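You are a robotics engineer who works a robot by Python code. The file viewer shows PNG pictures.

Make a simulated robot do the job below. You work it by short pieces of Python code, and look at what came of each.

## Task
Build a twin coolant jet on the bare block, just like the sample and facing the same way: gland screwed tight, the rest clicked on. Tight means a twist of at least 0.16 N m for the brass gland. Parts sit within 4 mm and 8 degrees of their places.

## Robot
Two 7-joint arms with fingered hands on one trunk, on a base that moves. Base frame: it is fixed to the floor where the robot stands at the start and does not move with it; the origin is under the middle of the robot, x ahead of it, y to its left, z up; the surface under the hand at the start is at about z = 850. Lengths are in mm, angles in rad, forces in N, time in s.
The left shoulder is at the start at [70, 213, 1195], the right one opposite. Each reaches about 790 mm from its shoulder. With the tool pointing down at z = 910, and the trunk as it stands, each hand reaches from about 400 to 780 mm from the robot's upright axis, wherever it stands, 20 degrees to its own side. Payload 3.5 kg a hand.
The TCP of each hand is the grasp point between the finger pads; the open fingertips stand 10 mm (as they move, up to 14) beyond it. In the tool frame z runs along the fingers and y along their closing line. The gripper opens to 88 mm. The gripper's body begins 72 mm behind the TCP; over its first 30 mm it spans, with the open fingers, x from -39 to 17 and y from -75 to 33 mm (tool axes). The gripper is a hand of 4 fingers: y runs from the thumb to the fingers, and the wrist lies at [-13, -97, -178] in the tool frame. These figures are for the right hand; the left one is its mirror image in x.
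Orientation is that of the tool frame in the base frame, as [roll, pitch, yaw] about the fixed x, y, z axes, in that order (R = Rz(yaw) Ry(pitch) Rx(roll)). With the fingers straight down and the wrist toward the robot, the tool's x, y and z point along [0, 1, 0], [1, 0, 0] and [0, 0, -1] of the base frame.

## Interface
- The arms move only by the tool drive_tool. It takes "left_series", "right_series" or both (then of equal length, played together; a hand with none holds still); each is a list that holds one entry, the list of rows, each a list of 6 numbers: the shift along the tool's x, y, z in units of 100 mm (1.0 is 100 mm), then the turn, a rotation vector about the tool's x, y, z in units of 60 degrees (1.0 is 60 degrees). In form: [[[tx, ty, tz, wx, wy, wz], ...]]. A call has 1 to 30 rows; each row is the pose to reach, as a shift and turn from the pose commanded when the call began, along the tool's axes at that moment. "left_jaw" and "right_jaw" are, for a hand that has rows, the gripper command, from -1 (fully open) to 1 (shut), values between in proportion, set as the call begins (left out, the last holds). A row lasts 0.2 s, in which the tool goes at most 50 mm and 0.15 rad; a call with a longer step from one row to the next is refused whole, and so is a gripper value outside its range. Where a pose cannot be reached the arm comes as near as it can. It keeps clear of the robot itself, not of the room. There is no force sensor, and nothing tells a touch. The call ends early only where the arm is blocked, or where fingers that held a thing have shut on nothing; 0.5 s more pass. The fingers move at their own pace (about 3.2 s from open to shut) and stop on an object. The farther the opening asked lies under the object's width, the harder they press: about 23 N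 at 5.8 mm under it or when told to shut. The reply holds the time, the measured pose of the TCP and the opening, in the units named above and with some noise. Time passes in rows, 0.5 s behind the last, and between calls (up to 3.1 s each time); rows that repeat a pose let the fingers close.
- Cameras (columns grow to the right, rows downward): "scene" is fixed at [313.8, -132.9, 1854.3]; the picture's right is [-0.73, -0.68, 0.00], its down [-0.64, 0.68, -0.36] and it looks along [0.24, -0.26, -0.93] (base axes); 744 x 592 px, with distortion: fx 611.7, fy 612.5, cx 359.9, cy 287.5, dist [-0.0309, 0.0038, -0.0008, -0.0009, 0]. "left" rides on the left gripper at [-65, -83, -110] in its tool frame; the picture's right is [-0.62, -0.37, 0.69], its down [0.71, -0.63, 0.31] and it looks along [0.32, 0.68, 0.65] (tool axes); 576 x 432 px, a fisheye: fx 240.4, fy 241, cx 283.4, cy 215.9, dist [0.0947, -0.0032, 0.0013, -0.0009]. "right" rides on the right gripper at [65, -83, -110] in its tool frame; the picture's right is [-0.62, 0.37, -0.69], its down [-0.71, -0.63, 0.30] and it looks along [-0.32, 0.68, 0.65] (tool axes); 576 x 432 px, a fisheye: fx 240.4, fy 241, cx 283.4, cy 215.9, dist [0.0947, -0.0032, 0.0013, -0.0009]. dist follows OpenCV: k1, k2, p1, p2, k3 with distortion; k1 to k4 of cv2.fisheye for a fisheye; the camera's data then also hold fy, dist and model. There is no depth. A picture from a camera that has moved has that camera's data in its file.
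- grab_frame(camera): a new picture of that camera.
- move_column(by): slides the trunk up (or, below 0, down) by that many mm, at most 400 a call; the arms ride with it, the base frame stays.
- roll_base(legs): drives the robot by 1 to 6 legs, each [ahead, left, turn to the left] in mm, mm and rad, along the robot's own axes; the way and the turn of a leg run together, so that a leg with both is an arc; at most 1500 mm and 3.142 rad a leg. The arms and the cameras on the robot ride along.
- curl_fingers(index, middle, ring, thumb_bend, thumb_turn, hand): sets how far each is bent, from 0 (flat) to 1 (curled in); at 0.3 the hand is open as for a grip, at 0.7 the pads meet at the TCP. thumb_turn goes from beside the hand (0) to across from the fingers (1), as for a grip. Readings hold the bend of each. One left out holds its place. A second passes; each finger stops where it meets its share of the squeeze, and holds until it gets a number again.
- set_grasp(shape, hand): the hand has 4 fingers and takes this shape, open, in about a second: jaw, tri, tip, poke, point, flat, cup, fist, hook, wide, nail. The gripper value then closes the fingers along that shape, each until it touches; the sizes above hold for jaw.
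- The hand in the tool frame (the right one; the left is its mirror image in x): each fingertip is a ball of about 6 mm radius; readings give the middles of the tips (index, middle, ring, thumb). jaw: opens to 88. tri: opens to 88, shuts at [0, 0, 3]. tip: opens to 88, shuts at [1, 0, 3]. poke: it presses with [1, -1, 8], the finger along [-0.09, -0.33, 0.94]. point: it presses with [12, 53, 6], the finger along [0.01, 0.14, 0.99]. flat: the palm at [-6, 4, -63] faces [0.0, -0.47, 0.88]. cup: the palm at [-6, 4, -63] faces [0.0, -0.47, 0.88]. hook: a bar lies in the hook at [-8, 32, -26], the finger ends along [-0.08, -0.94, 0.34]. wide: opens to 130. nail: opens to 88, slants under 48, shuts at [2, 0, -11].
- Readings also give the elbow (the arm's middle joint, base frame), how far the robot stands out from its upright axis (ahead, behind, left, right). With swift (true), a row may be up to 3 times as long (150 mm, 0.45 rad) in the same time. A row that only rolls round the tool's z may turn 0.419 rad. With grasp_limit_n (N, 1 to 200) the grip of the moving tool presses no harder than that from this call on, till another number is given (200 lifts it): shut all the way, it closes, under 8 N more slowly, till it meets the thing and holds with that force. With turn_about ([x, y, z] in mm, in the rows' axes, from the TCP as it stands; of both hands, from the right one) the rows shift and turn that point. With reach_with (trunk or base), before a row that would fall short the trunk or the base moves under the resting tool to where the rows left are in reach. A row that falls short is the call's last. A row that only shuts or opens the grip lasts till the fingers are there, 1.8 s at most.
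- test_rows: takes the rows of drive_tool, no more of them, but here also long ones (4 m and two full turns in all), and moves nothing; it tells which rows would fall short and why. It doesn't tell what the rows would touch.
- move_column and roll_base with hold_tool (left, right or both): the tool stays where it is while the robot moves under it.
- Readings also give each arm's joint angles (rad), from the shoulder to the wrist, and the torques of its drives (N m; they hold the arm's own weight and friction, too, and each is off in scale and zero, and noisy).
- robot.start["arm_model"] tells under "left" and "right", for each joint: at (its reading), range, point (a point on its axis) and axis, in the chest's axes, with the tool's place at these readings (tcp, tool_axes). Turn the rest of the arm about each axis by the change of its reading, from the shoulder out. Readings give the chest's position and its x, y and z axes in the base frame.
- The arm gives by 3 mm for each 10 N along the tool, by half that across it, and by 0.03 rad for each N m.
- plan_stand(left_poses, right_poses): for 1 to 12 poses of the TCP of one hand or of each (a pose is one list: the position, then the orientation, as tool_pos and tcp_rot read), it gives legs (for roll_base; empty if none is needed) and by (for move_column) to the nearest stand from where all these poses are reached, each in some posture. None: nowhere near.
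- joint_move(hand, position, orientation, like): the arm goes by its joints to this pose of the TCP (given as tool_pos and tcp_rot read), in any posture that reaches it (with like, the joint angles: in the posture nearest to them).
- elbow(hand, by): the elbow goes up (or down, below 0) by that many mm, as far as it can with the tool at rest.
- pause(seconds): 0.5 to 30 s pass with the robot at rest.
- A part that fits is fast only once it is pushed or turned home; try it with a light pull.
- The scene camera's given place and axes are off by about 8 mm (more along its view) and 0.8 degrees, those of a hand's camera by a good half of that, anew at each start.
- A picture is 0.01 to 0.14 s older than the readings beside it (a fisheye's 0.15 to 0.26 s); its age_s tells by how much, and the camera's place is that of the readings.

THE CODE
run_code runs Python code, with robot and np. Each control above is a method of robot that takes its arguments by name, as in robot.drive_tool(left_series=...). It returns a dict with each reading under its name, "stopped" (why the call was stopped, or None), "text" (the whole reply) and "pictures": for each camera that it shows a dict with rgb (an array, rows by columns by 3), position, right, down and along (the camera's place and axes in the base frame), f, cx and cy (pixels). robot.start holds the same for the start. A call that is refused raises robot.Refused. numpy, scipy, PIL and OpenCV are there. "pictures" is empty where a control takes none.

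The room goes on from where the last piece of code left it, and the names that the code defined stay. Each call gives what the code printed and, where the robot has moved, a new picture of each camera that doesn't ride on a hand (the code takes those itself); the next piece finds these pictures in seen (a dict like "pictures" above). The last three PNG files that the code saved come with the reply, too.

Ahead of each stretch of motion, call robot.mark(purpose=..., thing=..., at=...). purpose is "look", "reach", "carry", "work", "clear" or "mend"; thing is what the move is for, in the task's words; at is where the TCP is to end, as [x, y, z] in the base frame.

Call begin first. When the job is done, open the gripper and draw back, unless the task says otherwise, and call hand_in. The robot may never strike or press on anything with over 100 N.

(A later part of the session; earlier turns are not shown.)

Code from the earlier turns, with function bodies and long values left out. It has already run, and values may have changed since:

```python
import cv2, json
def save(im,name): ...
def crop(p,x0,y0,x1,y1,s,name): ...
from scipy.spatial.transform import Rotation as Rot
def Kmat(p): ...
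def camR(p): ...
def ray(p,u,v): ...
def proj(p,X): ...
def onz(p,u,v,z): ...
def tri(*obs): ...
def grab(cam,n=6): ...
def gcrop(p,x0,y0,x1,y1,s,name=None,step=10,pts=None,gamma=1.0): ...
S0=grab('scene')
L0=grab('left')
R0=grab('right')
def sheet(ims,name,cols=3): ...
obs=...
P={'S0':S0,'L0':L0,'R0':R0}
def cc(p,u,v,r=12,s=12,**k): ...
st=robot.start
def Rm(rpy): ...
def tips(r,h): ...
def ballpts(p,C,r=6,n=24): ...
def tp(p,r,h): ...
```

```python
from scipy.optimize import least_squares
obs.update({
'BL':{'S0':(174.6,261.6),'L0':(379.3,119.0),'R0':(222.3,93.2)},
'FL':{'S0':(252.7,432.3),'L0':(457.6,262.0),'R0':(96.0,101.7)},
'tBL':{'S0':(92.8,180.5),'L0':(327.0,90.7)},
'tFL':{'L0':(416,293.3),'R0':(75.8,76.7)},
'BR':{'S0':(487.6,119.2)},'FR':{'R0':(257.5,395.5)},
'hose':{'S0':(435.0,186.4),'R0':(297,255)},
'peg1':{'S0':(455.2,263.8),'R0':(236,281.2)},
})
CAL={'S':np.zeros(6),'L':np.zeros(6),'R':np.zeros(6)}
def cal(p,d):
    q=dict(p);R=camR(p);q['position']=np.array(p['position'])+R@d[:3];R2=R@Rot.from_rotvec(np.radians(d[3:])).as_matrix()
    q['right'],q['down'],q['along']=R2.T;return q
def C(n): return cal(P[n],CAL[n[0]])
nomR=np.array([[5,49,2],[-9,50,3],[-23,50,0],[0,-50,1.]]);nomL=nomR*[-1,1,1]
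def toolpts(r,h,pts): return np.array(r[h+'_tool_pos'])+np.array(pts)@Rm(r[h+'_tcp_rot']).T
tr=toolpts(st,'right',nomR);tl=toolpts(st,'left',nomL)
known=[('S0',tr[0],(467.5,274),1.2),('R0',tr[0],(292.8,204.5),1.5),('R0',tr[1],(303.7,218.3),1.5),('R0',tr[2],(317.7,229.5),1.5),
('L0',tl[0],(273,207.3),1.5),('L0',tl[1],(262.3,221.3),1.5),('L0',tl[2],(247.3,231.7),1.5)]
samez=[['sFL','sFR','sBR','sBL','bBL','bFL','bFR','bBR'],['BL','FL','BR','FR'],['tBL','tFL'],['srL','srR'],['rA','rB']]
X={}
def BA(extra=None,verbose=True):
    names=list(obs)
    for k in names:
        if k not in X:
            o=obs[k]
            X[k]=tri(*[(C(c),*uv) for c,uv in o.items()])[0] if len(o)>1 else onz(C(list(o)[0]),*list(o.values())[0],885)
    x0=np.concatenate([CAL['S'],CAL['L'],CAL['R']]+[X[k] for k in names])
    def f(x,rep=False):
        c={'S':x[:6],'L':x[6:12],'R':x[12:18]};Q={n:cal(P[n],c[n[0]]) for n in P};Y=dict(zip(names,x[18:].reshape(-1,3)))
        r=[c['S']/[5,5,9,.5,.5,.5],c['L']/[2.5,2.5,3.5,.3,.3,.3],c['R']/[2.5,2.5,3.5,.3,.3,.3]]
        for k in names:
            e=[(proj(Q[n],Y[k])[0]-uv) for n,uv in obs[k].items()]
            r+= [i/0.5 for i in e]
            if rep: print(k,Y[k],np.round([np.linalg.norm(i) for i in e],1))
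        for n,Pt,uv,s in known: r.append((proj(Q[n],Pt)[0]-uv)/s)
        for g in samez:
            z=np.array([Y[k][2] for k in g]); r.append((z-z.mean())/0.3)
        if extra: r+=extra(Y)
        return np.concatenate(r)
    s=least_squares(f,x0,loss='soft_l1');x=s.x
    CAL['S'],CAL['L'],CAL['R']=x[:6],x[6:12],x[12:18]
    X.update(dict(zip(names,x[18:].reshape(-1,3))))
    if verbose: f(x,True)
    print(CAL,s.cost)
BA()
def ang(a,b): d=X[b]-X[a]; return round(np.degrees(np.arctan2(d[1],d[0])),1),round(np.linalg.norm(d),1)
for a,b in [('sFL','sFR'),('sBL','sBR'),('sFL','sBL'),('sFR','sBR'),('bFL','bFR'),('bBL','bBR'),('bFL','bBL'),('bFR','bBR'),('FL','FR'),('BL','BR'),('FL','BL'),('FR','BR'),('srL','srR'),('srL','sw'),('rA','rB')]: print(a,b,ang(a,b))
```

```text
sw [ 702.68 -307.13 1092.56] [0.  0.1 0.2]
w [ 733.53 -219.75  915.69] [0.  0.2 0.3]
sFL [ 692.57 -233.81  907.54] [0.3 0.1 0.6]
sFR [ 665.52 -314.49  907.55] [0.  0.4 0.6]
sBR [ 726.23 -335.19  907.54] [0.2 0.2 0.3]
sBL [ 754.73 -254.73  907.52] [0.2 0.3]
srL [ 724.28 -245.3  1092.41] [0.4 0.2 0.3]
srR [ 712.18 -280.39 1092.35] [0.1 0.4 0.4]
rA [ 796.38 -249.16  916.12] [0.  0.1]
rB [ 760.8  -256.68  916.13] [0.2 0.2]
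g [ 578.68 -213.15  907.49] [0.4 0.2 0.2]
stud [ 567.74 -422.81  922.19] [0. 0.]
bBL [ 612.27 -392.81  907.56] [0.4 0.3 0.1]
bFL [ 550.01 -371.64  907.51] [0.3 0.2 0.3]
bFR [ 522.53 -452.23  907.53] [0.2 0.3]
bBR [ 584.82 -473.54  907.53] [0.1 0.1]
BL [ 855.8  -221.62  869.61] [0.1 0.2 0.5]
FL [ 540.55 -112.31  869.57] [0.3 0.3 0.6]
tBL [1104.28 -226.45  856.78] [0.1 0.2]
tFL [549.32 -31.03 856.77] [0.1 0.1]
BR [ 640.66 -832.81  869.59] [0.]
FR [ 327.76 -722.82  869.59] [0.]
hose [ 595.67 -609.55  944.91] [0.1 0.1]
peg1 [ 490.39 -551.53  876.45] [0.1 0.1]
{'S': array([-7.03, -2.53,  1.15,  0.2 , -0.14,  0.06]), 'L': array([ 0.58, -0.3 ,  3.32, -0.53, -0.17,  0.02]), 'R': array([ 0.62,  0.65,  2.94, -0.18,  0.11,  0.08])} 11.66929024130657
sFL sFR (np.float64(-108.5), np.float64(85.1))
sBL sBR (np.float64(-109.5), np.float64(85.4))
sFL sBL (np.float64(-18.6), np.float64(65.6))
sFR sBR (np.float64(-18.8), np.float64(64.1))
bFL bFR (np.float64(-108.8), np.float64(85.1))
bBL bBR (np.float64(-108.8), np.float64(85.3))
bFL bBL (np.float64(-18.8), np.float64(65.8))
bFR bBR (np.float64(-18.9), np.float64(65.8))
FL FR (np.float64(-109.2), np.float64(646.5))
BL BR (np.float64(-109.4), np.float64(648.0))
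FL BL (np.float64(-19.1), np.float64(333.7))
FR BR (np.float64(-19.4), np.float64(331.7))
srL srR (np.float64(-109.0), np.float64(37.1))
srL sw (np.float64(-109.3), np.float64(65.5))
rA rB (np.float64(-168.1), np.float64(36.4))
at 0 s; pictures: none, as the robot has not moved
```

```python
def side(p,xy,z0,z1,w=30,s=5,gamma=0.8,pts=None,dirv=None):
    # picture resampled on the upright plane through xy that faces the camera
    d=np.array([xy[0],xy[1]])-p['position'][:2];d/=np.linalg.norm(d);e=np.array([d[1],-d[0],0]) if dirv is None else np.array(dirv)
    a=np.arange(-w,w,1/s);z=np.arange(z1,z0,-1/s);A,Z=np.meshgrid(a,z)
    W=np.array([xy[0],xy[1],0])+A.reshape(-1,1)*e+Z.reshape(-1,1)*[0,0,1]
    uv=proj(p,W).astype(np.float32)
    im=(255*(p['rgb']/255.)**gamma).astype(np.uint8)
    c=cv2.remap(im,uv[:,0].reshape(A.shape),uv[:,1].reshape(A.shape),cv2.INTER_CUBIC)
    for zz in range(int(z0//10+1)*10,int(z1),10):
        Y=int((z1-zz)*s);cv2.line(c,(0,Y),(8,Y),(255,255,0),1);cv2.putText(c,str(zz),(10,Y+4),0,0.36,(255,255,0),1);cv2.line(c,(int(w*s)-2,Y),(int(w*s)+2,Y),(0,255,0),1)
    for aa in range(-(int(w)//10)*10,int(w),10): cv2.line(c,(int((aa+w)*s),0),(int((aa+w)*s),8),(255,255,0),1)
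    return c
def top(p,xy,z,w=30,s=8,gamma=0.8,hd=0):
    # picture resampled on the level plane z; up = heading hd
    u=np.array([np.cos(hd),np.sin(hd),0]);v=np.array([-u[1],u[0],0])
    a=np.arange(w,-w,-1/s);V,U=np.meshgrid(a,a)
    W=np.array([xy[0],xy[1],z])+U.reshape(-1,1)*u+V.reshape(-1,1)*v
    uv=proj(p,W).astype(np.float32)
    im=(255*(p['rgb']/255.)**gamma).astype(np.uint8)
    c=cv2.remap(im,uv[:,0].reshape(U.shape),uv[:,1].reshape(U.shape),cv2.INTER_CUBIC)
    m=int(w*s)
    for k in range(-(int(w)//5)*5,int(w),5):
        cv2.circle(c,(m+int(k*s),m),1,(0,255,0),-1);cv2.circle(c,(m,m+int(k*s)),1,(0,255,0),-1)
    return c
HD=np.radians(-19.0);U=np.array([np.cos(HD),np.sin(HD),0]);V=np.array([-U[1],U[0],0]);Z=np.array([0,0,1.])
sa=(710.1,-284.8)
sheet([side(C('L0'),sa,860,1110,50,4.5),side(C('R0'),sa,860,1110,50,4.5),side(C('L0'),sa,860,1110,50,4.5,dirv=-V)],'a.png')
sheet([side(C('R0'),X['g'],840,960,30,6),side(C('R0'),X['hose'],840,960,30,6),side(C('R0'),X['stud'],840,960,30,6)],'l.png')
for z in [905,910,915,920]:
    a=onz(C('S0'),483.6,154.8,z);b=onz(C('S0'),482.2,177.8,z);print(z,a,b,(a+b)/2,np.linalg.norm(a-b),np.degrees(np.arctan2(*(b-a)[1::-1])))
print(onz(C('S0'),521.2,231,876.5))
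```

```text
905 [ 585.73 -741.25  905.  ] [ 557.28 -701.69  905.  ] [ 571.51 -721.47  905.  ] 48.730580461149096 125.72739532163789
910 [ 584.34 -738.03  910.  ] [ 556.03 -698.68  910.  ] [ 570.18 -718.35  910.  ] 48.47386916819105 125.72739532163789
915 [ 582.94 -734.81  915.  ] [ 554.79 -695.67  915.  ] [ 568.86 -715.24  915.  ] 48.217157875233 125.72739532163786
920 [ 581.55 -731.59  920.  ] [ 553.54 -692.66  920.  ] [ 567.54 -712.12  920.  ] 47.96044658227489 125.72739532163776
[ 444.82 -681.03  876.5 ]
at 0 s; pictures: a.png, l.png
```

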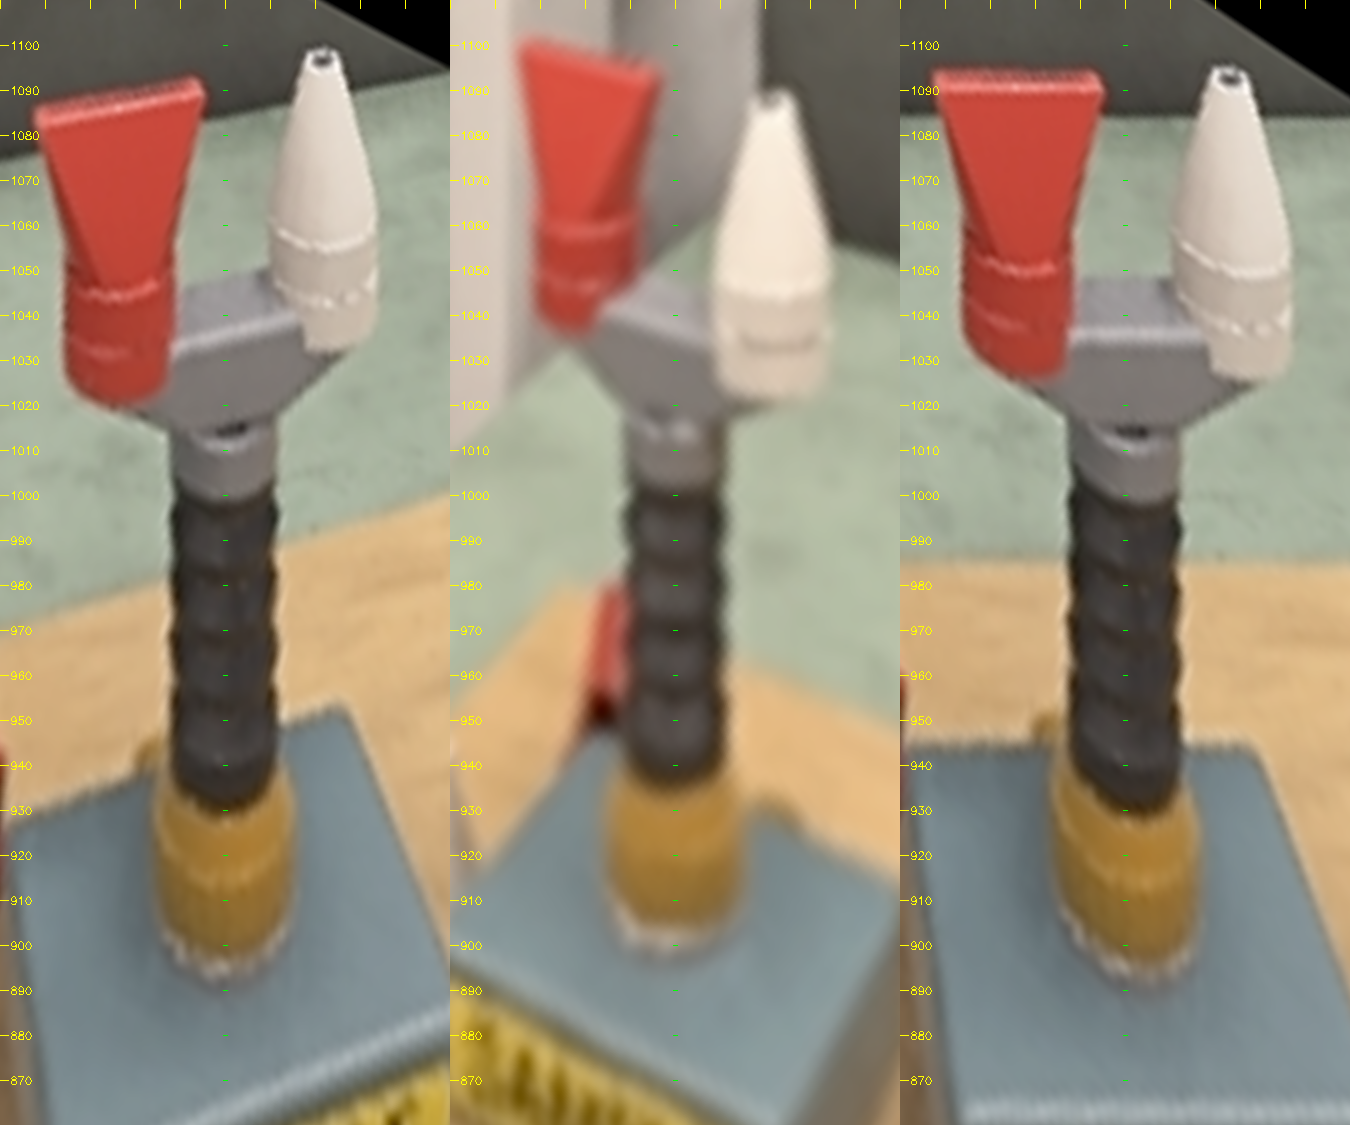

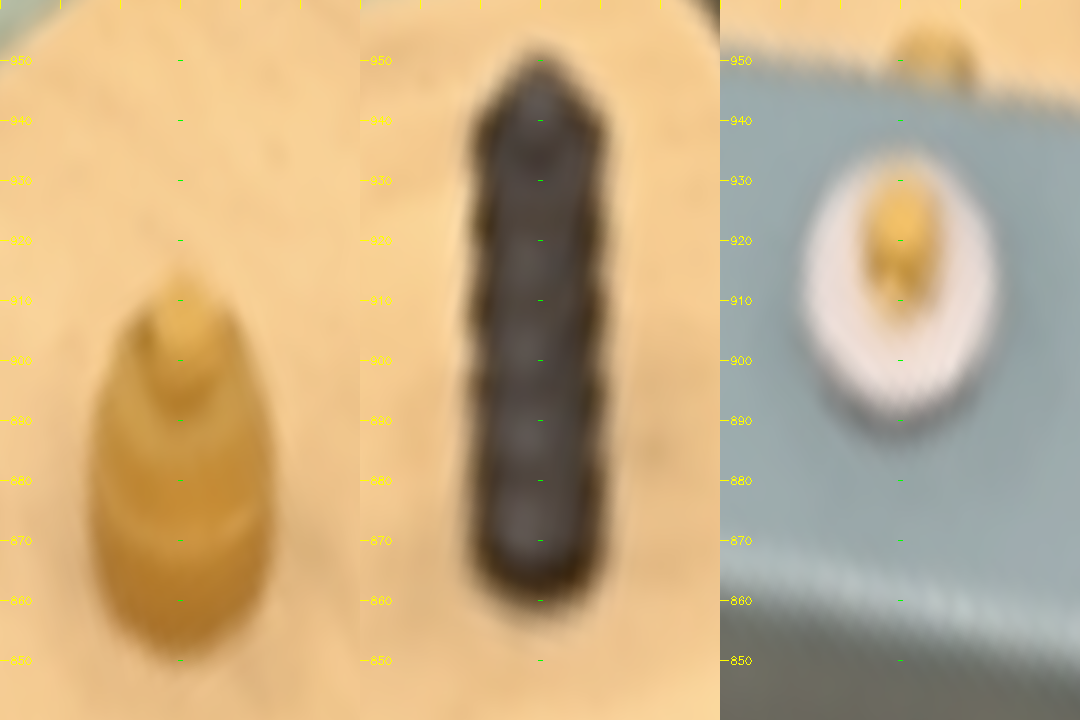

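```python
AM=robot.start['arm_model']
def fk(h,q,full=False):
    m=AM[h];R=np.eye(3);t=np.zeros(3);pts=[];axs=[]
    for i in range(7):
        p=np.array(m['point'][i]);a=np.array(m['axis'][i]);a=a/np.linalg.norm(a)
        pts.append(R@p+t);axs.append(R@a)
        Ri=cv2.Rodrigues(a*(q[i]-m['at'][i]))[0]
        t=t+R@(p-Ri@p);R=R@Ri
    T=R@np.array(m['tcp'])+t;RT=R@np.array(m['tool_axes']).T
    return (T,RT,np.array(pts),np.array(axs)) if full else (T,RT)
def Rdown(hd):  # fingers down, tool y along heading hd (deg)
    return Rm([np.pi,0,np.pi/2+np.radians(hd)])
def ik(h,T,R,q0,it=80,margin=0.03):
    q=np.array(q0,float);lo,hi=np.array(AM[h]['range']).T;lo=lo+margin;hi=hi-margin
    for k in range(it):
        t,r,p,a=fk(h,q,True)
        e=np.concatenate([(T-t)/300,Rot.from_matrix(R@r.T).as_rotvec()])
        J=np.vstack([np.cross(a,t-p).T/300,a.T])
        if np.linalg.norm(e)<1e-3 and k>3: break
        w=np.ones(7)
        for _ in range(3):
            Jw=J*w;Ji=Jw.T@np.linalg.inv(Jw@Jw.T+1e-4*np.eye(6))
            g=-0.1*((q-(lo+hi)/2)/((hi-lo)/2))**3*w*(k<10)
            dq=Ji@e+(g-Ji@Jw@g)
            bad=((q+dq<lo)&(q<=lo+1e-6))|((q+dq>hi)&(q>=hi-1e-6))
            if not (bad&(w>0)).any(): break
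            w[bad]=0
        dq*=min(1,0.3/max(1e-9,np.abs(dq).max()));q=np.clip(q+dq,lo,hi)
    return q,np.linalg.norm(e)
def yawrange(h,T,h0=0):
    q0,e=ik(h,np.array(T,float),Rdown(h0),AM[h]['at'],200)
    if e>5e-3: return None
    out=[]
    for sg in (-1,1):
        q=q0;a=h0
        while abs(a-h0)<300:
            q2,e=ik(h,np.array(T,float),Rdown(a+sg*10),q,30)
            if e>5e-3: break
            q=q2;a+=sg*10
        out.append(a)
    return out
import time;t0=time.time()
for z in (-270,-350,-130):
  print('z',z)
  for x in (400,470,540,600):
    print(x,[(y,yawrange('right',[x,y,z])) for y in (-420,-300,-200,-100,0,100)])
print(time.time()-t0)
```

```text
z -270
400 [(-420, [-260, 190]), (-300, [-230, 190]), (-200, [-210, 190]), (-100, [-200, 200]), (0, [-40, 190]), (100, [0, 170])]
470 [(-420, [-270, 210]), (-300, [-240, 210]), (-200, [-230, 210]), (-100, [-110, 220]), (0, [-50, 210]), (100, [-10, 150])]
540 [(-420, [-160, 90]), (-300, [-210, 230]), (-200, [-250, 240]), (-100, [-80, 250]), (0, [-40, 140]), (100, [-10, 120])]
600 [(-420, [-120, 60]), (-300, [-120, 90]), (-200, [-120, 110]), (-100, [-60, 110]), (0, [-70, 100]), (100, [-20, 80])]
z -350
400 [(-420, [-260, 200]), (-300, [-240, 200]), (-200, [-220, 190]), (-100, [-200, 190]), (0, [-30, 190]), (100, [0, 160])]
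470 [(-420, [-280, 210]), (-300, [-250, 220]), (-200, [-230, 210]), (-100, [-100, 220]), (0, [-40, 200]), (100, [-10, 140])]
540 [(-420, [-140, 80]), (-300, [-160, 130]), (-200, [-160, 150]), (-100, [-80, 140]), (0, [-40, 130]), (100, [-40, 110])]
600 [(-420, [-110, 50]), (-300, [-110, 80]), (-200, [-110, 90]), (-100, [-60, 100]), (0, [-60, 90]), (100, [-20, 70])]
z -130
400 [(-420, [-260, 190]), (-300, [-230, 200]), (-200, None), (-100, [-200, 210]), (0, [-60, 230]), (100, [-20, 190])]
470 [(-420, [-270, 210]), (-300, [-240, 210]), (-200, [-230, 220]), (-100, [-90, 230]), (0, [-50, 220]), (100, [-20, 160])]
540 [(-420, [-160, 100]), (-300, [-180, 150]), (-200, [-100, 240]), (-100, [-70, 170]), (0, [-40, 150]), (100, [-10, 120])]
600 [(-420, [-120, 60]), (-300, [-130, 90]), (-200, [-80, 110]), (-100, [-60, 110]), (0, [-30, 110]), (100, [0, 90])]
5.349228620529175
at 0 s; pictures: none, as the robot has not moved
```

```python
def uv(p): p=np.array(p,float);return np.array([p[:2]@U[:2],p[:2]@V[:2]]+([p[2]] if len(p)>2 else []))
def xyz(u,v,z): return u*U+v*V+z*Z
parts={'g':X['g'],'stud':X['stud'],'hose':X['hose'],'Y':np.array([568.8,-715,915.6]),'red':(X['rA']+X['rB'])/2,'w':X['w'],'sample':np.array([*sa,1092])}
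for k,p in parts.items(): print(k,uv(p))
for u0,v0 in [(170,-160),(190,-160),(190,-130)]:
    print(u0,v0)
    for nm,h,p,z,h0 in [('g','right',parts['g'],885,60),('stud','right',parts['stud'],930,60),('hose','right',parts['hose'],925,0),('Y','right',parts['Y'],900,50),('Yplace','right',parts['stud'],1040,20),('red','left',parts['red'],895,-59),('w','left',parts['w'],885,0),('redplace','left',parts['stud']+24*V,1075,-30),('wplace','left',parts['stud']-24*V,1065,-30)]:
        a=uv(p);print('  ',nm,np.round([a[0]-u0,a[1]-v0]),yawrange(h,[a[0]-u0-5,a[1]-v0,z-1195],h0))
print('base rim',[onz(C('S0'),*q,250)[:2] for q in [(345,590),(375,558),(425,549),(475,563),(505,590)]])
print('table foot',uv(onz(C('S0'),285,484,0)))
r=robot.grab_frame(camera='left');print(r.keys())
print(np.array([robot.grab_frame(camera='left')['pictures']['left']['position'] for i in range(5)]))
print(robot.test_rows(right_series=[[[0,0,0,0,0,0]]]))
```

```text
g [616.55 -13.14 907.49]
stud [ 674.46 -214.93  922.19]
hose [ 761.66 -382.41  944.91]
Y [ 770.59 -490.86  915.6 ]
red [818.51  14.34 916.13]
w [765.11  31.04 915.69]
sample [ 764.13  -38.1  1092.  ]
170 -160
   g [447. 147.] [0, 140]
   stud [504. -55.] [-70, 240]
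   hose [ 592. -222.] [-130, 120]
   Y [ 601. -331.] [-120, 80]
   Yplace [504. -55.] [-70, 250]
   red [649. 174.] [-79, 81]
   w [595. 191.] [-110, 120]
   redplace [504. -31.] [-170, 40]
   wplace [504. -79.] [-150, 20]
190 -160
   g [427. 147.] [10, 140]
   stud [484. -55.] [-70, 230]
   hose [ 572. -222.] [-150, 140]
   Y [ 581. -331.] [-140, 100]
   Yplace [484. -55.] [-70, 240]
   red [629. 174.] [-89, 71]
   w [575. 191.] [-130, 140]
   redplace [484. -31.] [-190, 40]
   wplace [484. -79.] [-160, 20]
190 -130
   g [427. 117.] [0, 150]
   stud [484. -85.] [-90, 230]
   hose [ 572. -252.] [-150, 130]
   Y [ 581. -361.] [-140, 90]
   Yplace [484. -85.] [-90, 230]
   red [629. 144.] [-89, 61]
   w [575. 161.] [-130, 90]
   redplace [484. -61.] [-170, 30]
   wplace [ 484. -109.] [-150, 10]
base rim [array([249.08,   4.26]), array([244.58, -96.21]), array([ 169.31, -193.65]), array([  60.1 , -251.86]), array([ -30.34, -254.42])]
table foot [546.62 125.94   0.  ]
dict_keys(['stopped', 'text', 'taken', 'pictures'])
[[ 468.6 -103.2 1270.8]
 [ 468.6 -103.2 1270.8]
 [ 468.6 -103.2 1270.8]
 [ 468.6 -103.2 1270.8]
 [ 468.6 -103.2 1270.8]]
{'stopped': None, 'text': 'every row is in reach\nright fingertips at the last pose, as now bent (base frame): [[419.0, -424.0, 1174.0], [420.0, -438.0, 1173.0], [420.0, -452.0, 1176.0], [320.0, -429.0, 1175.0]]', 'every row is in reach': '', 'right fingertips at the last pose, as now bent (base frame)': [[419.0, -424.0, 1174.0], [420.0, -438.0, 1173.0], [420.0, -452.0, 1176.0], [320.0, -429.0, 1175.0]], 'pictures': {}}
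at 0 s; pictures: scene
```

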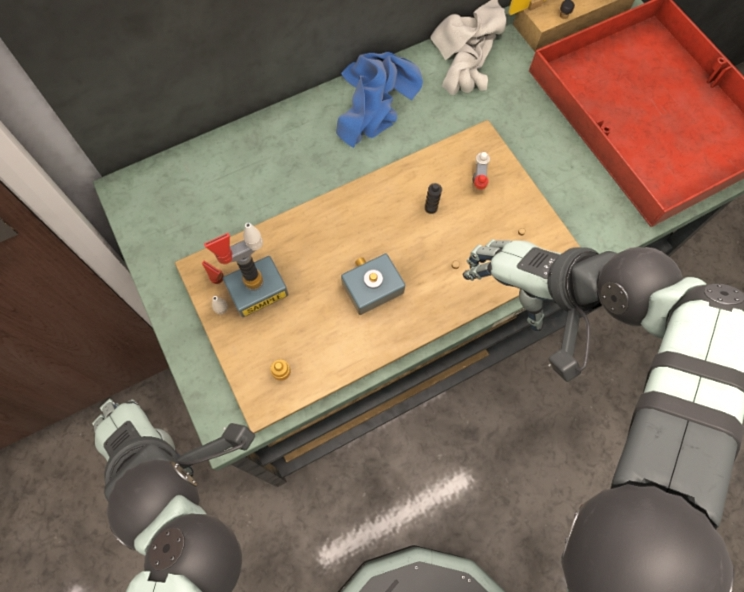

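```python
def show(r,keys=None):
    print('stopped:',r['stopped'])
    for k,v in r.items():
        if k in('text','pictures','stopped'):continue
        if keys is None or any(s in k for s in keys): print(k,v)
goal=xyz(185,-150,0)[:2];b=np.array(st['robot x, y, heading']);dth=HD-b[2]
a=-(b[2]+dth/2);d=np.array([[np.cos(a),-np.sin(a)],[np.sin(a),np.cos(a)]])@(goal-b[:2])/np.sinc(dth/2/np.pi)
print(goal,d,dth)
robot.mark(purpose='reach',thing='brass gland',at=list(map(float,xyz(185+375,-150-427,1175))))
last=robot.roll_base(legs=[[float(d[0]),float(d[1]),float(dth)]],hold_tool='left')
print(last['text'])
```

```text
[ 126.09 -202.06] [ 161.19 -175.74] -0.32961255787892263
t: 4.7
left_tool_pos: [552.0, -35.6, 1161.3]
left_tcp_rot: [3.14, 0.001, 1.568]
left_finger_gap: 87.5
left_shape: jaw
left_bend: [0.3, 0.3, 0.3, 0.3, 0.97]
left_fingertips: [[-5.5, 49.1, 1.6], [8.4, 49.5, 2.8], [23.7, 50.0, -0.1], [0.5, -48.8, 1.1]]
left_joint angles: [2.967, 0.766, 0.855, 2.395, 1.257, -0.246, 0.099]
left_joint torques: [5.57, -4.98, 3.5, -4.42, 0.03, 0.51, 0.04]
left_elbow: [341.4, 192.6, 1418.3]
right_tool_pos: [356.6, -669.6, 1177.0]
right_tcp_rot: [-3.139, 0.0, 1.303]
right_finger_gap: 87.9
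right_shape: jaw
right_bend: [0.3, 0.3, 0.3, 0.3, 0.97]
right_fingertips: [[4.9, 49.2, 2.3], [-8.7, 50.2, 2.9], [-23.4, 50.6, 0.1], [-0.3, -50.6, 1.0]]
right_joint angles: [2.786, -0.063, -1.302, 2.044, -1.105, -0.403, -0.428]
right_joint torques: [6.45, -4.71, -1.97, -3.82, -0.33, 0.49, 0.06]
right_elbow: [226.9, -420.1, 1468.4]
trunk travel left (down, up): [-758.0, 82.0]
robot x, y, heading: [111.5, -157.6, -0.272]
stands out: [452.0, 265.0, 477.0, 488.0]
chest position: [113.5, -158.8, 1194.9]
chest axes: [[0.9642, -0.2652, -0.0016], [0.2652, 0.9642, -0.0002], [0.0016, -0.0002, 1.0]]
cut short: leg 1
at 5 s; pictures: scene
```

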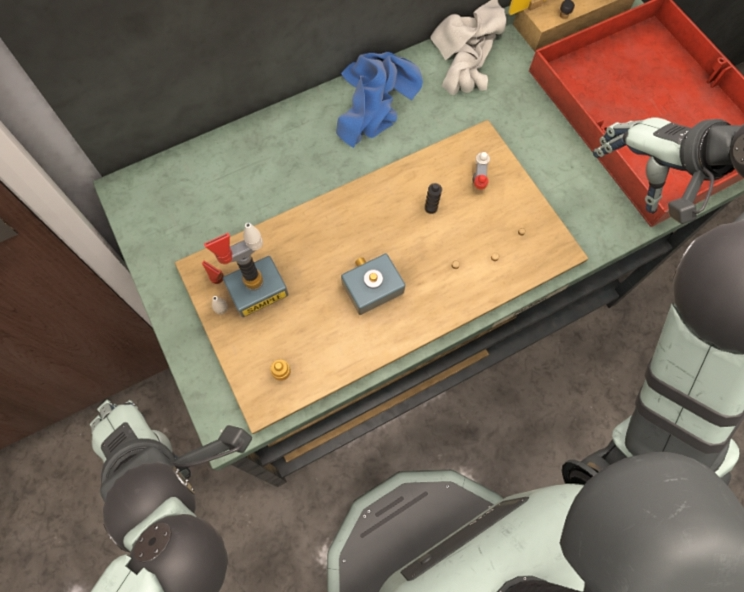

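```python
print(last['stopped'])
def tochest(r,p): return (np.array(p)-r['chest position'])@np.array(r['chest axes']).T
bh=np.degrees(last['robot x, y, heading'][2])
for nm,h,p,z,h0 in [('g','right',parts['g'],885,60),('stud','right',parts['stud'],930,60),('hose','right',parts['hose'],925,0),('Y','right',parts['Y'],900,0),('Yplace','right',parts['stud'],1040,20),('red','left',parts['red'],895,-30),('w','left',parts['w'],885,0),('redplace','left',parts['stud']+24*V,1075,-30),('wplace','left',parts['stud']-24*V,1065,-30)]:
    c=tochest(last,[p[0],p[1],z]);print(nm,c,yawrange(h,c,h0))
P['R1']=grab('right');P['S1']=grab('scene');P['L1']=grab('left');ST={'0':st,'1':last}
gcrop(P['R1'],0,0,576,432,2,'r.png',step=50)
```

```text
None
g [ 463.44   71.02 -309.14] [-20, 160]
stud [ 508.42 -134.04 -264.12] [-110, 230]
hose [ 584.87 -306.69 -269.04] [-140, 100]
Y [ 586.98 -415.48 -294.06] [-120, 60]
Yplace [ 508.24 -134.06 -154.12] [-100, 240]
red [ 666.72   85.69 -298.82] [-70, 30]
w [ 614.49  105.73 -308.9 ] [-100, 60]
redplace [ 509.7  -110.12 -119.11] [-130, 10]
wplace [ 506.69 -158.02 -129.13] [-120, -10]
at 5 s; pictures: r.png
```

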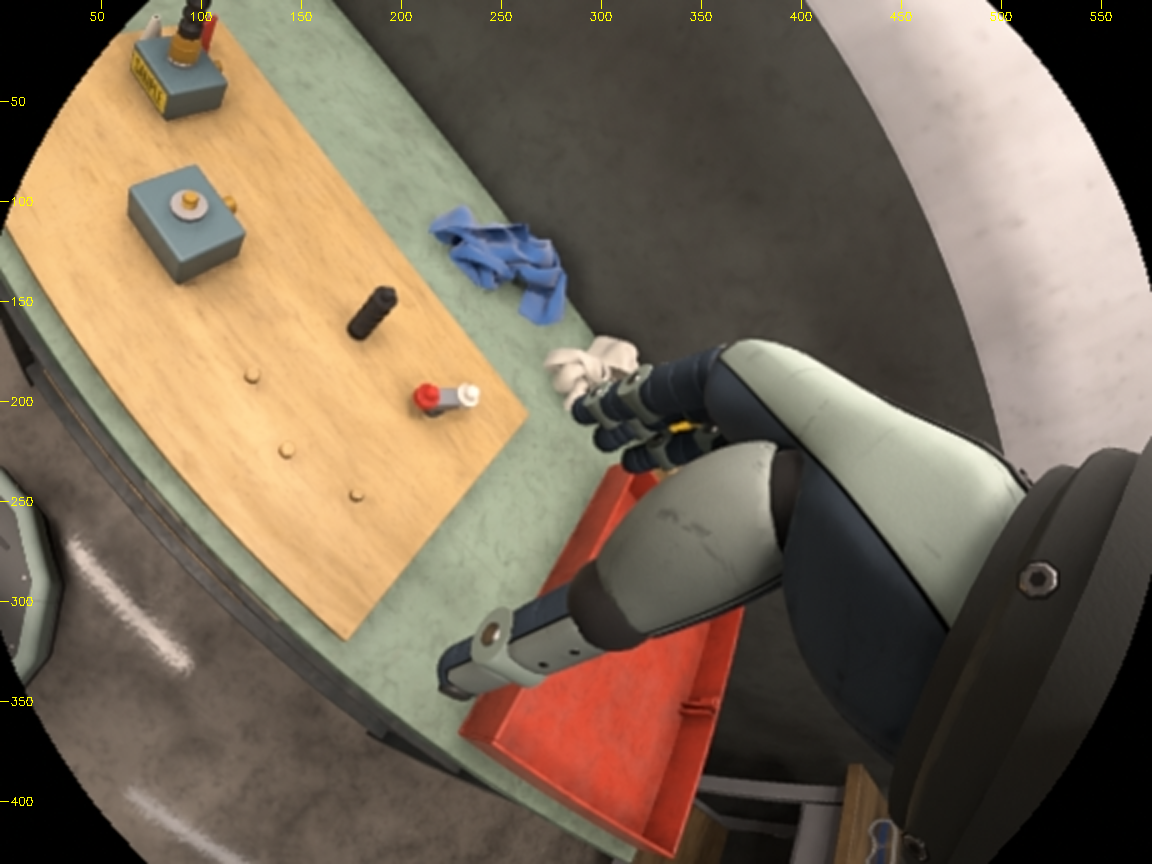

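```python
b=np.array(last['robot x, y, heading']);dth=HD-b[2]
a=-(b[2]+dth/2);d=np.array([[np.cos(a),-np.sin(a)],[np.sin(a),np.cos(a)]])@(goal-b[:2])/np.sinc(dth/2/np.pi)
last=robot.roll_base(legs=[[float(d[0]),float(d[1]),float(dth)]])
print(last['text'])
P['R2']=grab('right');P['S2']=grab('scene');P['L2']=grab('left');ST['2']=last
R1=P['R1']
sheet([gcrop(R1,55,75,130,150,8),gcrop(R1,165,135,245,215,7.5,gamma=0.8),gcrop(R1,55,0,130,75,8),gcrop(R1,110,175,190,255,7.5)],'r.png',2)
sheet([cc(R1,263,207),cc(R1,173,319),cc(P['S1'],586,258),cc(P['S1'],494,257),cc(P['S1'],600,151),cc(P['S1'],483,157),cc(P['S1'],481,180),cc(P['S1'],521,232)],'a.png',4)
```

```text
t: 6.2
left_tool_pos: [575.3, -110.6, 1160.7]
left_tcp_rot: [-3.142, -0.002, 1.506]
left_finger_gap: 87.5
left_shape: jaw
left_bend: [0.3, 0.3, 0.3, 0.3, 0.97]
left_fingertips: [[-5.5, 49.1, 1.6], [8.4, 49.5, 2.8], [23.7, 50.0, -0.1], [0.5, -48.8, 1.1]]
left_joint angles: [2.967, 0.764, 0.855, 2.393, 1.257, -0.246, 0.099]
left_joint torques: [6.68, -3.94, 3.82, -3.84, 0.27, 0.33, 0.1]
left_elbow: [381.1, 135.3, 1419.2]
right_tool_pos: [341.3, -730.8, 1174.8]
right_tcp_rot: [-3.135, -0.004, 1.242]
right_finger_gap: 87.9
right_shape: jaw
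right_bend: [0.3, 0.3, 0.3, 0.3, 0.97]
right_fingertips: [[4.9, 49.2, 2.3], [-8.7, 50.2, 2.9], [-23.4, 50.6, 0.1], [-0.3, -50.6, 1.0]]
right_joint angles: [2.786, -0.061, -1.302, 2.042, -1.103, -0.403, -0.428]
right_joint torques: [7.74, -5.01, -2.45, -3.51, -0.48, 0.28, 0.01]
right_elbow: [227.1, -472.2, 1469.8]
trunk travel left (down, up): [-758.0, 82.0]
robot x, y, heading: [125.7, -204.1, -0.331]
stands out: [455.0, 265.0, 472.0, 492.0]
chest position: [132.2, -206.4, 1194.9]
chest axes: [[0.9464, -0.3228, -0.0038], [0.3228, 0.9464, 0.0027], [0.0027, -0.0037, 1.0]]
at 6 s; pictures: scene, r.png, a.png
```

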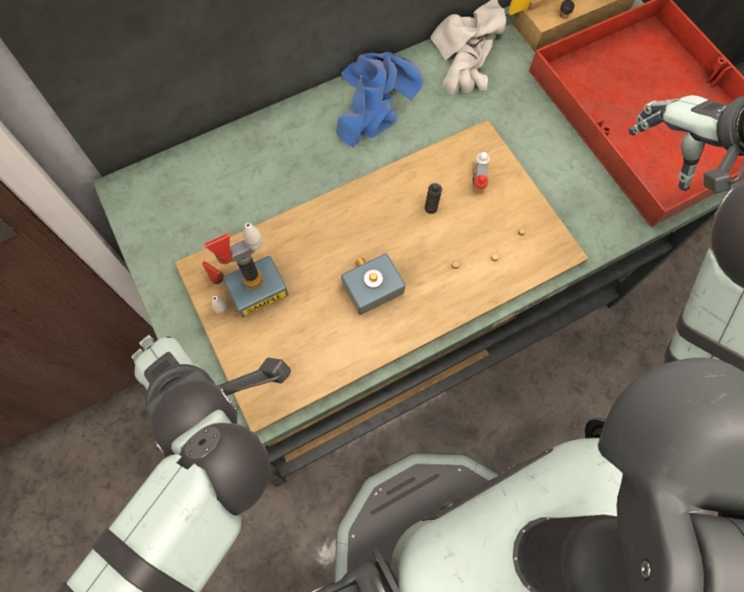

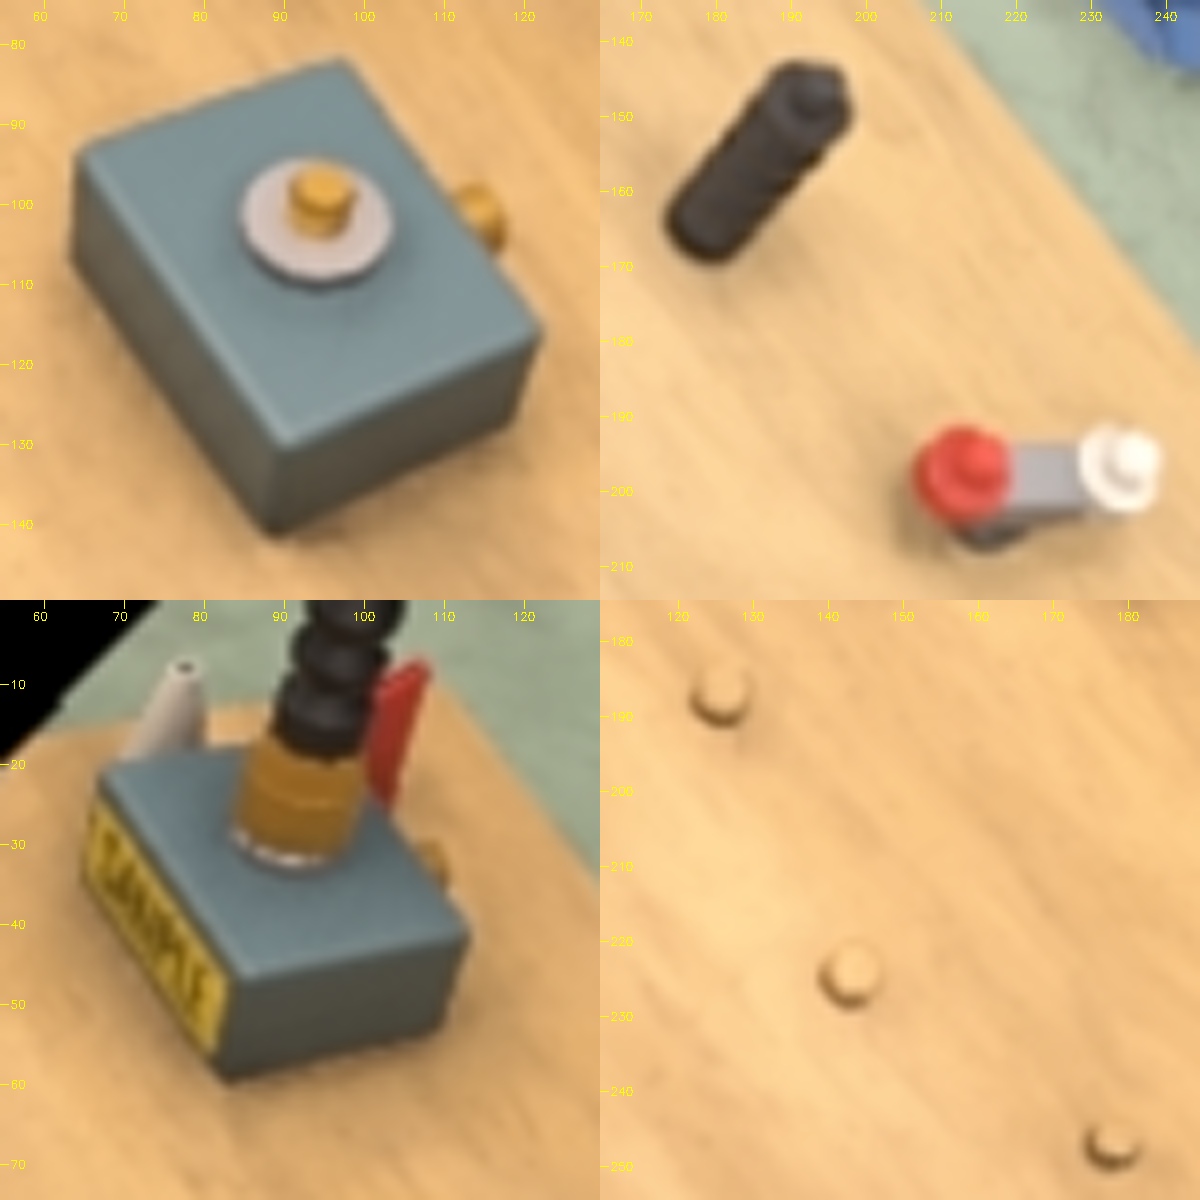

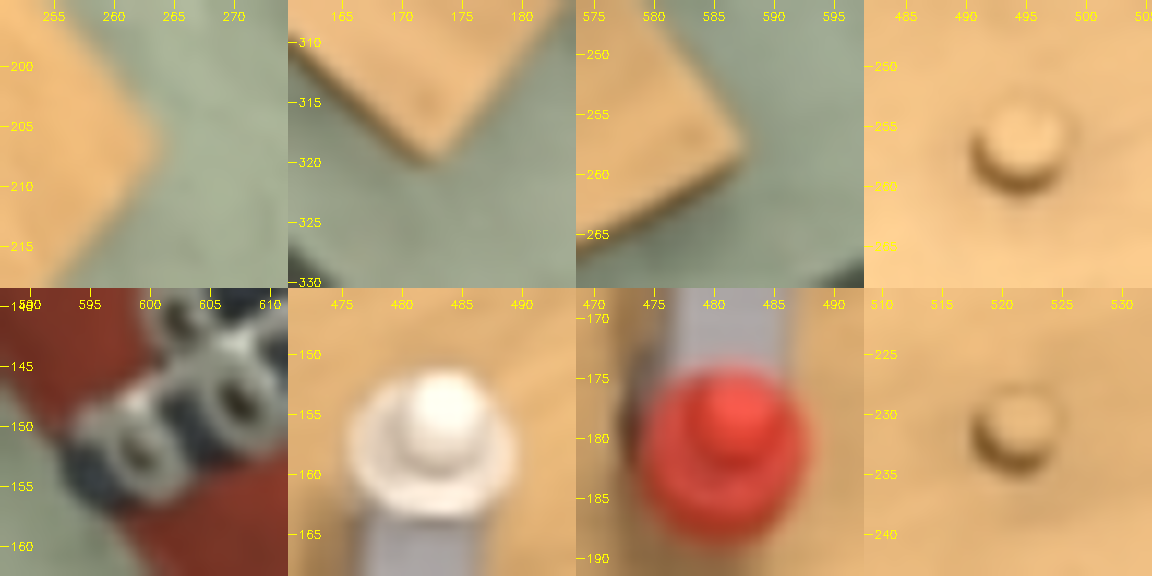

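```python
gcrop(P['L2'],300,0,576,300,4,'l.png',step=20,pts=proj(C('L2'),np.array([X[k] for k in ['w','g','sFL','sFR','sBL','sBR','rA','rB','BL','FL','stud','bBL','bFL','srL','srR','sw']])))
```

```text
at 6 s; pictures: l.png
```

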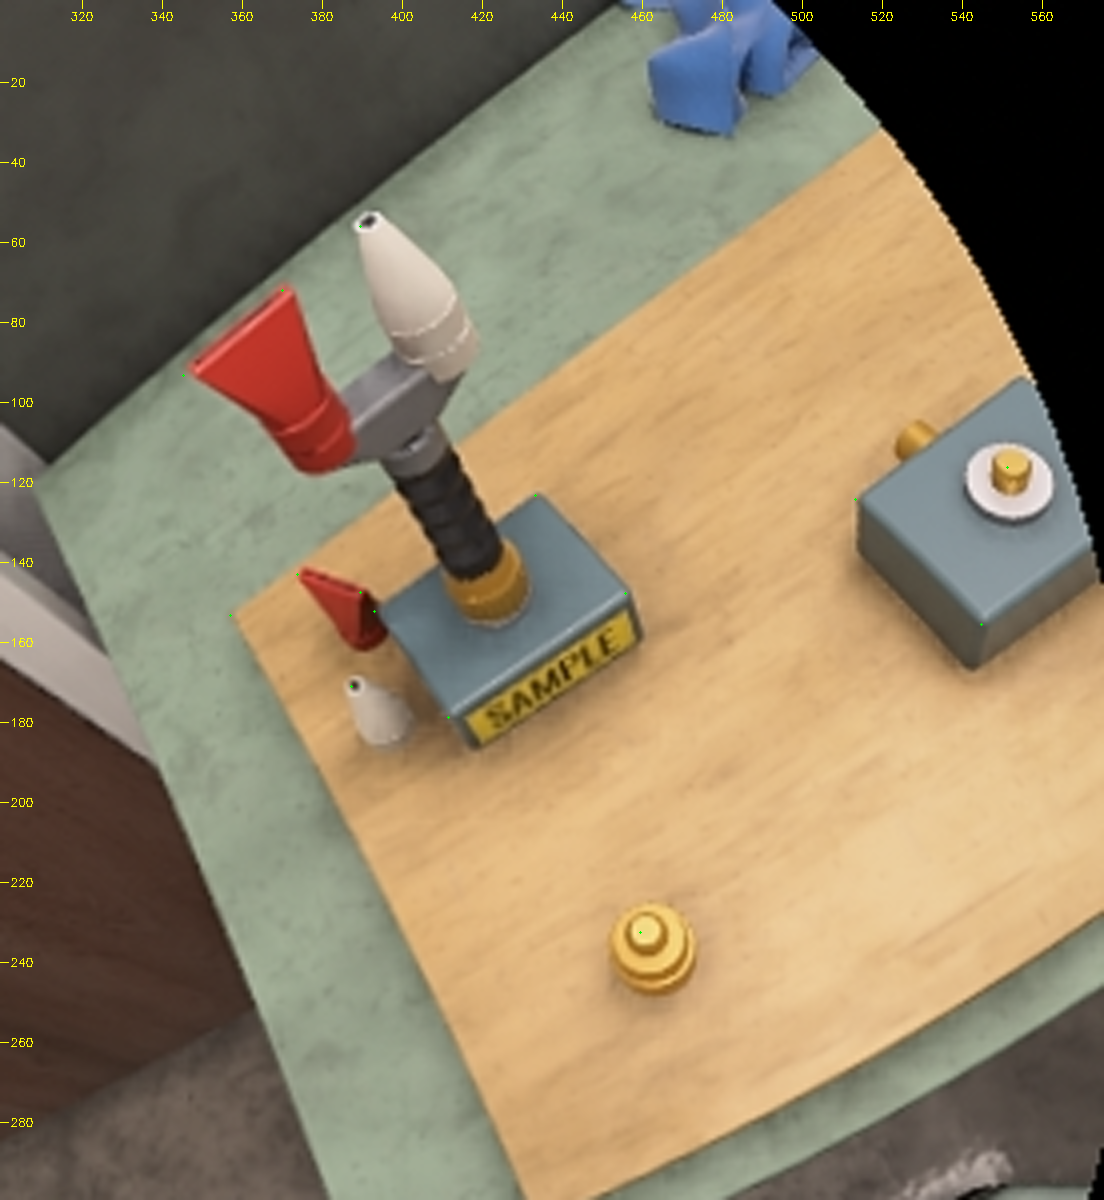

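```python
def add(n,**k):
    for a,b in k.items(): obs.setdefault(a,{})[n]=b
add('R1',stud=(94.75,97.25),bFL=(64.1,93.5),bBL=(97.4,81.6),bBR=(122.75,115.5),bFR=(90.1,130.1),wash=(94.1,101.6),hose=(193.6,145.8),Yr=(215.8,195.2),Yw=(236.1,195.2),w=(77.6,7.9),sFL=(67,20.4),sFR=(84.9,46),sBR=(113.25,40.5),peg1=(126,186.5),peg2=(143.4,223.8),peg3=(178.4,246.1),BR=(264,206.7),FR=(172.8,320))
add('S0',FR=(587.7,258),peg2=(494.8,256.2),peg3=(521.6,230.4),Yw=(483.6,154.0),Yr=(482.0,177.2),wash=(372.9,278.0))
add('R0',wash=(220.75,203.6))
add('L2',sw=(391.75,54.75),w=(388,170.75),g=(460.75,232.25),stud=(552.5,115.25),wash=(551.75,119.75),bBL=(514.25,124),bFL=(546,155),srL=(347.25,91.25),srR=(371.75,71.25),sFL=(412.25,178),sFR=(457,147.25),sBR=(434.5,122.5),rA=(374.5,142.25),rB=(391,147.25),BL=(357.5,153))
known.append(('S1',toolpts(ST['1'],'right',nomR)[0],(596.6,153.3),1.2))
DP={}
def C(n): return cal(P[n],CAL[n[0]]+DP.get(n,0))
def BA(extra=None,verbose=True):
    names=list(obs);pics=sorted({n for o in obs.values() for n in o}|{k[0] for k in known});hp=[n for n in pics if n[0]!='S']
    for k in names:
        if k not in X:
            o=obs[k];X[k]=tri(*[(C(c),*q) for c,q in o.items()])[0] if len(o)>1 else onz(C(list(o)[0]),*list(o.values())[0],885)
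    idx={n:[i for i,k in enumerate(names) if n in obs[k]] for n in pics};UVs={n:np.array([obs[names[i]][n] for i in idx[n]]) for n in pics}
    x0=np.concatenate([CAL['S'],CAL['L'],CAL['R']]+[DP.get(n,np.zeros(6)) for n in hp]+[X[k] for k in names]);m=18+6*len(hp)
    def f(x):
        c={'S':x[:6],'L':x[6:12],'R':x[12:18]};dp=dict(zip(hp,x[18:m].reshape(-1,6)));A=x[m:].reshape(-1,3);Y=dict(zip(names,A))
        Q={n:cal(P[n],c[n[0]]+dp.get(n,0)) for n in pics}
        r=[c['S']/[5,5,9,.5,.5,.5],c['L']/[2.5,2.5,3.5,.3,.3,.3],c['R']/[2.5,2.5,3.5,.3,.3,.3]]+[dp[n]/[.45,.45,.45,.13,.13,.13] for n in hp]
        for n in pics:
            if idx[n]: r.append(((proj(Q[n],A[idx[n]])-UVs[n])/0.4).ravel())
        for n,Pt,q,s in known: r.append((proj(Q[n],Pt)[0]-q)/s)
        for g in samez:
            z=np.array([Y[k][2] for k in g]); r.append((z-z.mean())/0.3)
        if extra: r+=extra(Y)
        return np.concatenate(r)
    s=least_squares(f,x0,loss='soft_l1',f_scale=1.5,max_nfev=25);x=s.x
    CAL['S'],CAL['L'],CAL['R']=x[:6],x[6:12],x[12:18];DP.update(dict(zip(hp,x[18:m].reshape(-1,6))))
    X.update(dict(zip(names,x[m:].reshape(-1,3))))
    sd=np.sqrt(np.diag(np.linalg.pinv(s.jac.T@s.jac)))
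    if verbose:
        for i,k in enumerate(names):
            if verbose is True or k in verbose: print(k,X[k],sd[m+3*i:m+3*i+3],{n:round(float(np.linalg.norm(proj(C(n),X[k])[0]-q)),1) for n,q in obs[k].items()})
    print(CAL,s.cost)
samez+= [['peg1','peg2','peg3'],['Yr','Yw']]
BA()
def pose(r,h): return np.array(r[h+'_tool_pos'],float),Rm(r[h+'_tcp_rot'])
CMD={h:pose(last,h) for h in('left','right')}
from scipy.spatial.transform import Slerp
from scipy.interpolate import PchipInterpolator
def path(h,wps,vmax=42,wmax=0.13,n=None,ease=True,nmin=1):
    # smooth path from the commanded pose through the way points (pos,R)
    W=[CMD[h]]+[(np.array(p,float),R) for p,R in wps]
    L=[max(np.linalg.norm(b[0]-a[0])/vmax,Rot.from_matrix(b[1]@a[1].T).magnitude()/wmax,1e-3) for a,b in zip(W,W[1:])]
    t=np.concatenate([[0],np.cumsum(L)]);pp=PchipInterpolator(t,np.array([w[0] for w in W]));sl=Slerp(t,Rot.from_matrix([w[1] for w in W]))
    N=n or max(nmin,int(np.ceil(t[-1])))
    while True:
        v=np.ones(N)
        if ease and N>=4: v[0]=v[-1]=0.4;v[1]=v[-2]=0.8
        s=np.clip(np.cumsum(v)/v.sum()*t[-1],0,t[-1]);out=[(pp(k),sl(k).as_matrix()) for k in s]
        A=[CMD[h]]+out
        if n or all(np.linalg.norm(b[0]-a[0])<=min(49,vmax*1.15) and Rot.from_matrix(b[1]@a[1].T).magnitude()<=wmax*1.12 for a,b in zip(A,A[1:])): return out
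        N+=1
def rows(h,poses):
    p0,R0=CMD[h]
    return [[[float(v) for v in np.concatenate([R0.T@(p-p0)/100,Rot.from_matrix(R0.T@R).as_rotvec()/(np.pi/3)])] for p,R in poses]]
def test(**k):
    return robot.test_rows(**{h+'_series':rows(h,ps) for h,ps in k.items()})['text']
def head(R): return np.degrees(np.arctan2(R[1,1],R[0,1]))
LOG=[]
def brief(r,h):
    p,R=pose(r,h);print(h,'t',r['t'],'pos',p,'err',p-CMD[h][0],'rot err',np.degrees(Rot.from_matrix(R@CMD[h][1].T).as_rotvec()),'hd %.1f'%head(R),'gap',r[h+'_finger_gap'],'\n  tips',r[h+'_fingertips'],'bend',r[h+'_bend'],'\n  q',r[h+'_joint angles'],'tau',r[h+'_joint torques'],'chest z',r['chest position'][2])
def drive(left=None,right=None,quiet=False,**k):
    global last
    a={h+'_series':rows(h,ps) for h,ps in (('left',left),('right',right)) if ps is not None}
    last=robot.drive_tool(**a,**k)
    for h,ps in (('left',left),('right',right)):
        if ps is not None:
            CMD[h]=ps[-1]
            if not quiet: brief(last,h)
    LOG.append((dict(CMD),{k:v for k,v in last.items() if k!='pictures'}))
    ex=[k for k in last if k not in st]
    if last['stopped'] or ex: print('STOPPED',last['stopped'],{k:last[k] for k in ex})
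    return last
def mark(purpose,thing,at): robot.mark(purpose=purpose,thing=thing,at=[round(float(v),1) for v in at])
def RD(rel): return Rdown(rel-19.0)
g=X['g']
for hd in (60,90,110):
    ps=path('right',[(xyz(580,-300,1080),RD(hd*0.55)),([g[0],g[1],960],RD(hd))]);print(hd,len(ps),test(right=ps))
```

```text
sw [ 707.27 -308.47 1088.97] [2.66 0.91 2.06] {'S0': 0.0, 'L0': 0.3, 'R0': 0.3, 'L2': 0.4}
w [ 739.43 -220.07  908.96] [3.21 0.97 3.08] {'S0': 0.1, 'L0': 0.4, 'R0': 0.2, 'R1': 0.1, 'L2': 0.3}
sFL [ 697.64 -234.27  901.54] [2.88 0.91 2.83] {'S0': 0.3, 'L0': 0.1, 'R0': 0.6, 'R1': 0.1, 'L2': 0.3}
sFR [ 669.84 -315.78  901.64] [2.71 0.92 2.83] {'S0': 0.2, 'L0': 0.5, 'R0': 0.5, 'R1': 0.5, 'L2': 0.1}
sBR [ 731.6  -337.2   901.58] [3.05 1.04 2.83] {'S0': 0.3, 'L0': 0.2, 'R0': 0.4, 'R1': 0.2, 'L2': 0.2}
sBL [ 760.41 -255.54  901.52] [3.28 1.07 2.83] {'S0': 0.2, 'L0': 0.3}
srL [ 729.33 -246.18 1088.71] [2.82 0.86 2.03] {'S0': 0.2, 'L0': 0.6, 'R0': 0.5, 'L2': 0.6}
srR [ 717.09 -281.26 1088.6 ] [2.72 0.86 2.03] {'S0': 0.1, 'L0': 0.3, 'R0': 0.5, 'L2': 0.2}
rA [ 802.8  -249.94  910.13] [3.74 1.15 3.37] {'S0': 0.1, 'L0': 0.1, 'L2': 0.2}
rB [ 766.31 -257.51  910.12] [3.48 1.11 3.37] {'S0': 0.3, 'L0': 0.2, 'L2': 0.3}
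g [ 582.02 -213.2   901.84] [2.31 0.83 3.02] {'S0': 0.3, 'L0': 0.2, 'R0': 0.3, 'L2': 0.1}
stud [ 570.76 -424.87  918.76] [2.2  1.06 2.78] {'S0': 0.2, 'R0': 0.6, 'R1': 0.3, 'L2': 0.2}
bBL [ 616.37 -395.3   901.54] [2.44 1.03 2.82] {'S0': 0.5, 'L0': 0.3, 'R0': 0.1, 'R1': 0.3, 'L2': 0.2}
bFL [ 553.1  -373.93  901.5 ] [2.15 0.9  2.82] {'S0': 0.4, 'L0': 0.3, 'R0': 0.1, 'R1': 0.2, 'L2': 0.2}
bFR [ 525.33 -455.17  901.55] [2.05 1.13 2.81] {'S0': 0.3, 'R0': 0.2, 'R1': 0.1}
bBR [ 588.55 -477.09  901.51] [2.34 1.26 2.82] {'S0': 0.1, 'R0': 0.2, 'R1': 0.2}
BL [ 863.06 -221.96  862.86] [4.06 1.24 3.14] {'S0': 0.1, 'L0': 0.2, 'R0': 0.4, 'L2': 0.4}
FL [ 543.84 -111.26  862.84] [2.25 1.19 3.13] {'S0': 0.3, 'L0': 0.3, 'R0': 0.6}
tBL [1114.54 -227.1   850.19] [6.02 1.79 3.48] {'S0': 0.1, 'L0': 0.2}
tFL [552.74 -29.12 850.16] [2.32 1.64 3.46] {'L0': 0.1, 'R0': 0.1}
BR [ 644.96 -840.66  862.84] [3.06 3.22 3.14] {'S0': 0.0, 'R1': 0.1}
FR [ 327.29 -729.97  862.84] [1.69 2.36 3.14] {'R0': 0.2, 'R1': 0.1, 'S0': 0.3}
hose [ 598.95 -614.24  939.56] [2.43 1.8  2.86] {'S0': 0.2, 'R0': 0.4, 'R1': 0.4}
peg1 [ 493.07 -556.43  869.36] [2.05 1.52 3.11] {'S0': 0.1, 'R0': 0.2, 'R1': 0.3}
wash [ 571.04 -425.32  908.26] [2.22 1.05 2.81] {'R1': 0.1, 'S0': 0.1, 'R0': 0.1, 'L2': 0.1}
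Yr [ 558.62 -701.83  909.43] [2.38 2.24 3.13] {'R1': 0.3, 'S0': 0.2}
Yw [ 587.23 -741.56  909.45] [2.58 2.52 3.13] {'R1': 0.4, 'S0': 0.4}
peg2 [ 451.2  -615.52  869.41] [1.93 1.75 3.12] {'R1': 0.2, 'S0': 0.2}
peg3 [ 447.46 -688.28  869.43] [1.99 2.11 3.13] {'R1': 0.3, 'S0': 0.3}
{'S': array([-7.09, -3.34, -3.7 ,  0.25, -0.18,  0.08]), 'L': array([-0.4 ,  0.36,  6.88, -0.45, -0.12, -0.05]), 'R': array([ 0.88,  0.37,  3.58, -0.37,  0.15,  0.02])} 33.562162105294426
60 15 every row is in reach
right fingertips at the last pose, as now bent (base frame): [[615.0, -174.0, 958.0], [624.0, -184.0, 957.0], [634.0, -195.0, 960.0], [543.0, -243.0, 959.0]]
90 15 every row is in reach
right fingertips at the last pose, as now bent (base frame): [[592.0, -162.0, 958.0], [606.0, -166.0, 957.0], [619.0, -171.0, 960.0], [565.0, -258.0, 959.0]]
110 16 every row is in reach
right fingertips at the last pose, as now bent (base frame): [[575.0, -162.0, 958.0], [589.0, -160.0, 957.0], [603.0, -160.0, 960.0], [582.0, -260.0, 959.0]]
at 6 s; pictures: scene
```

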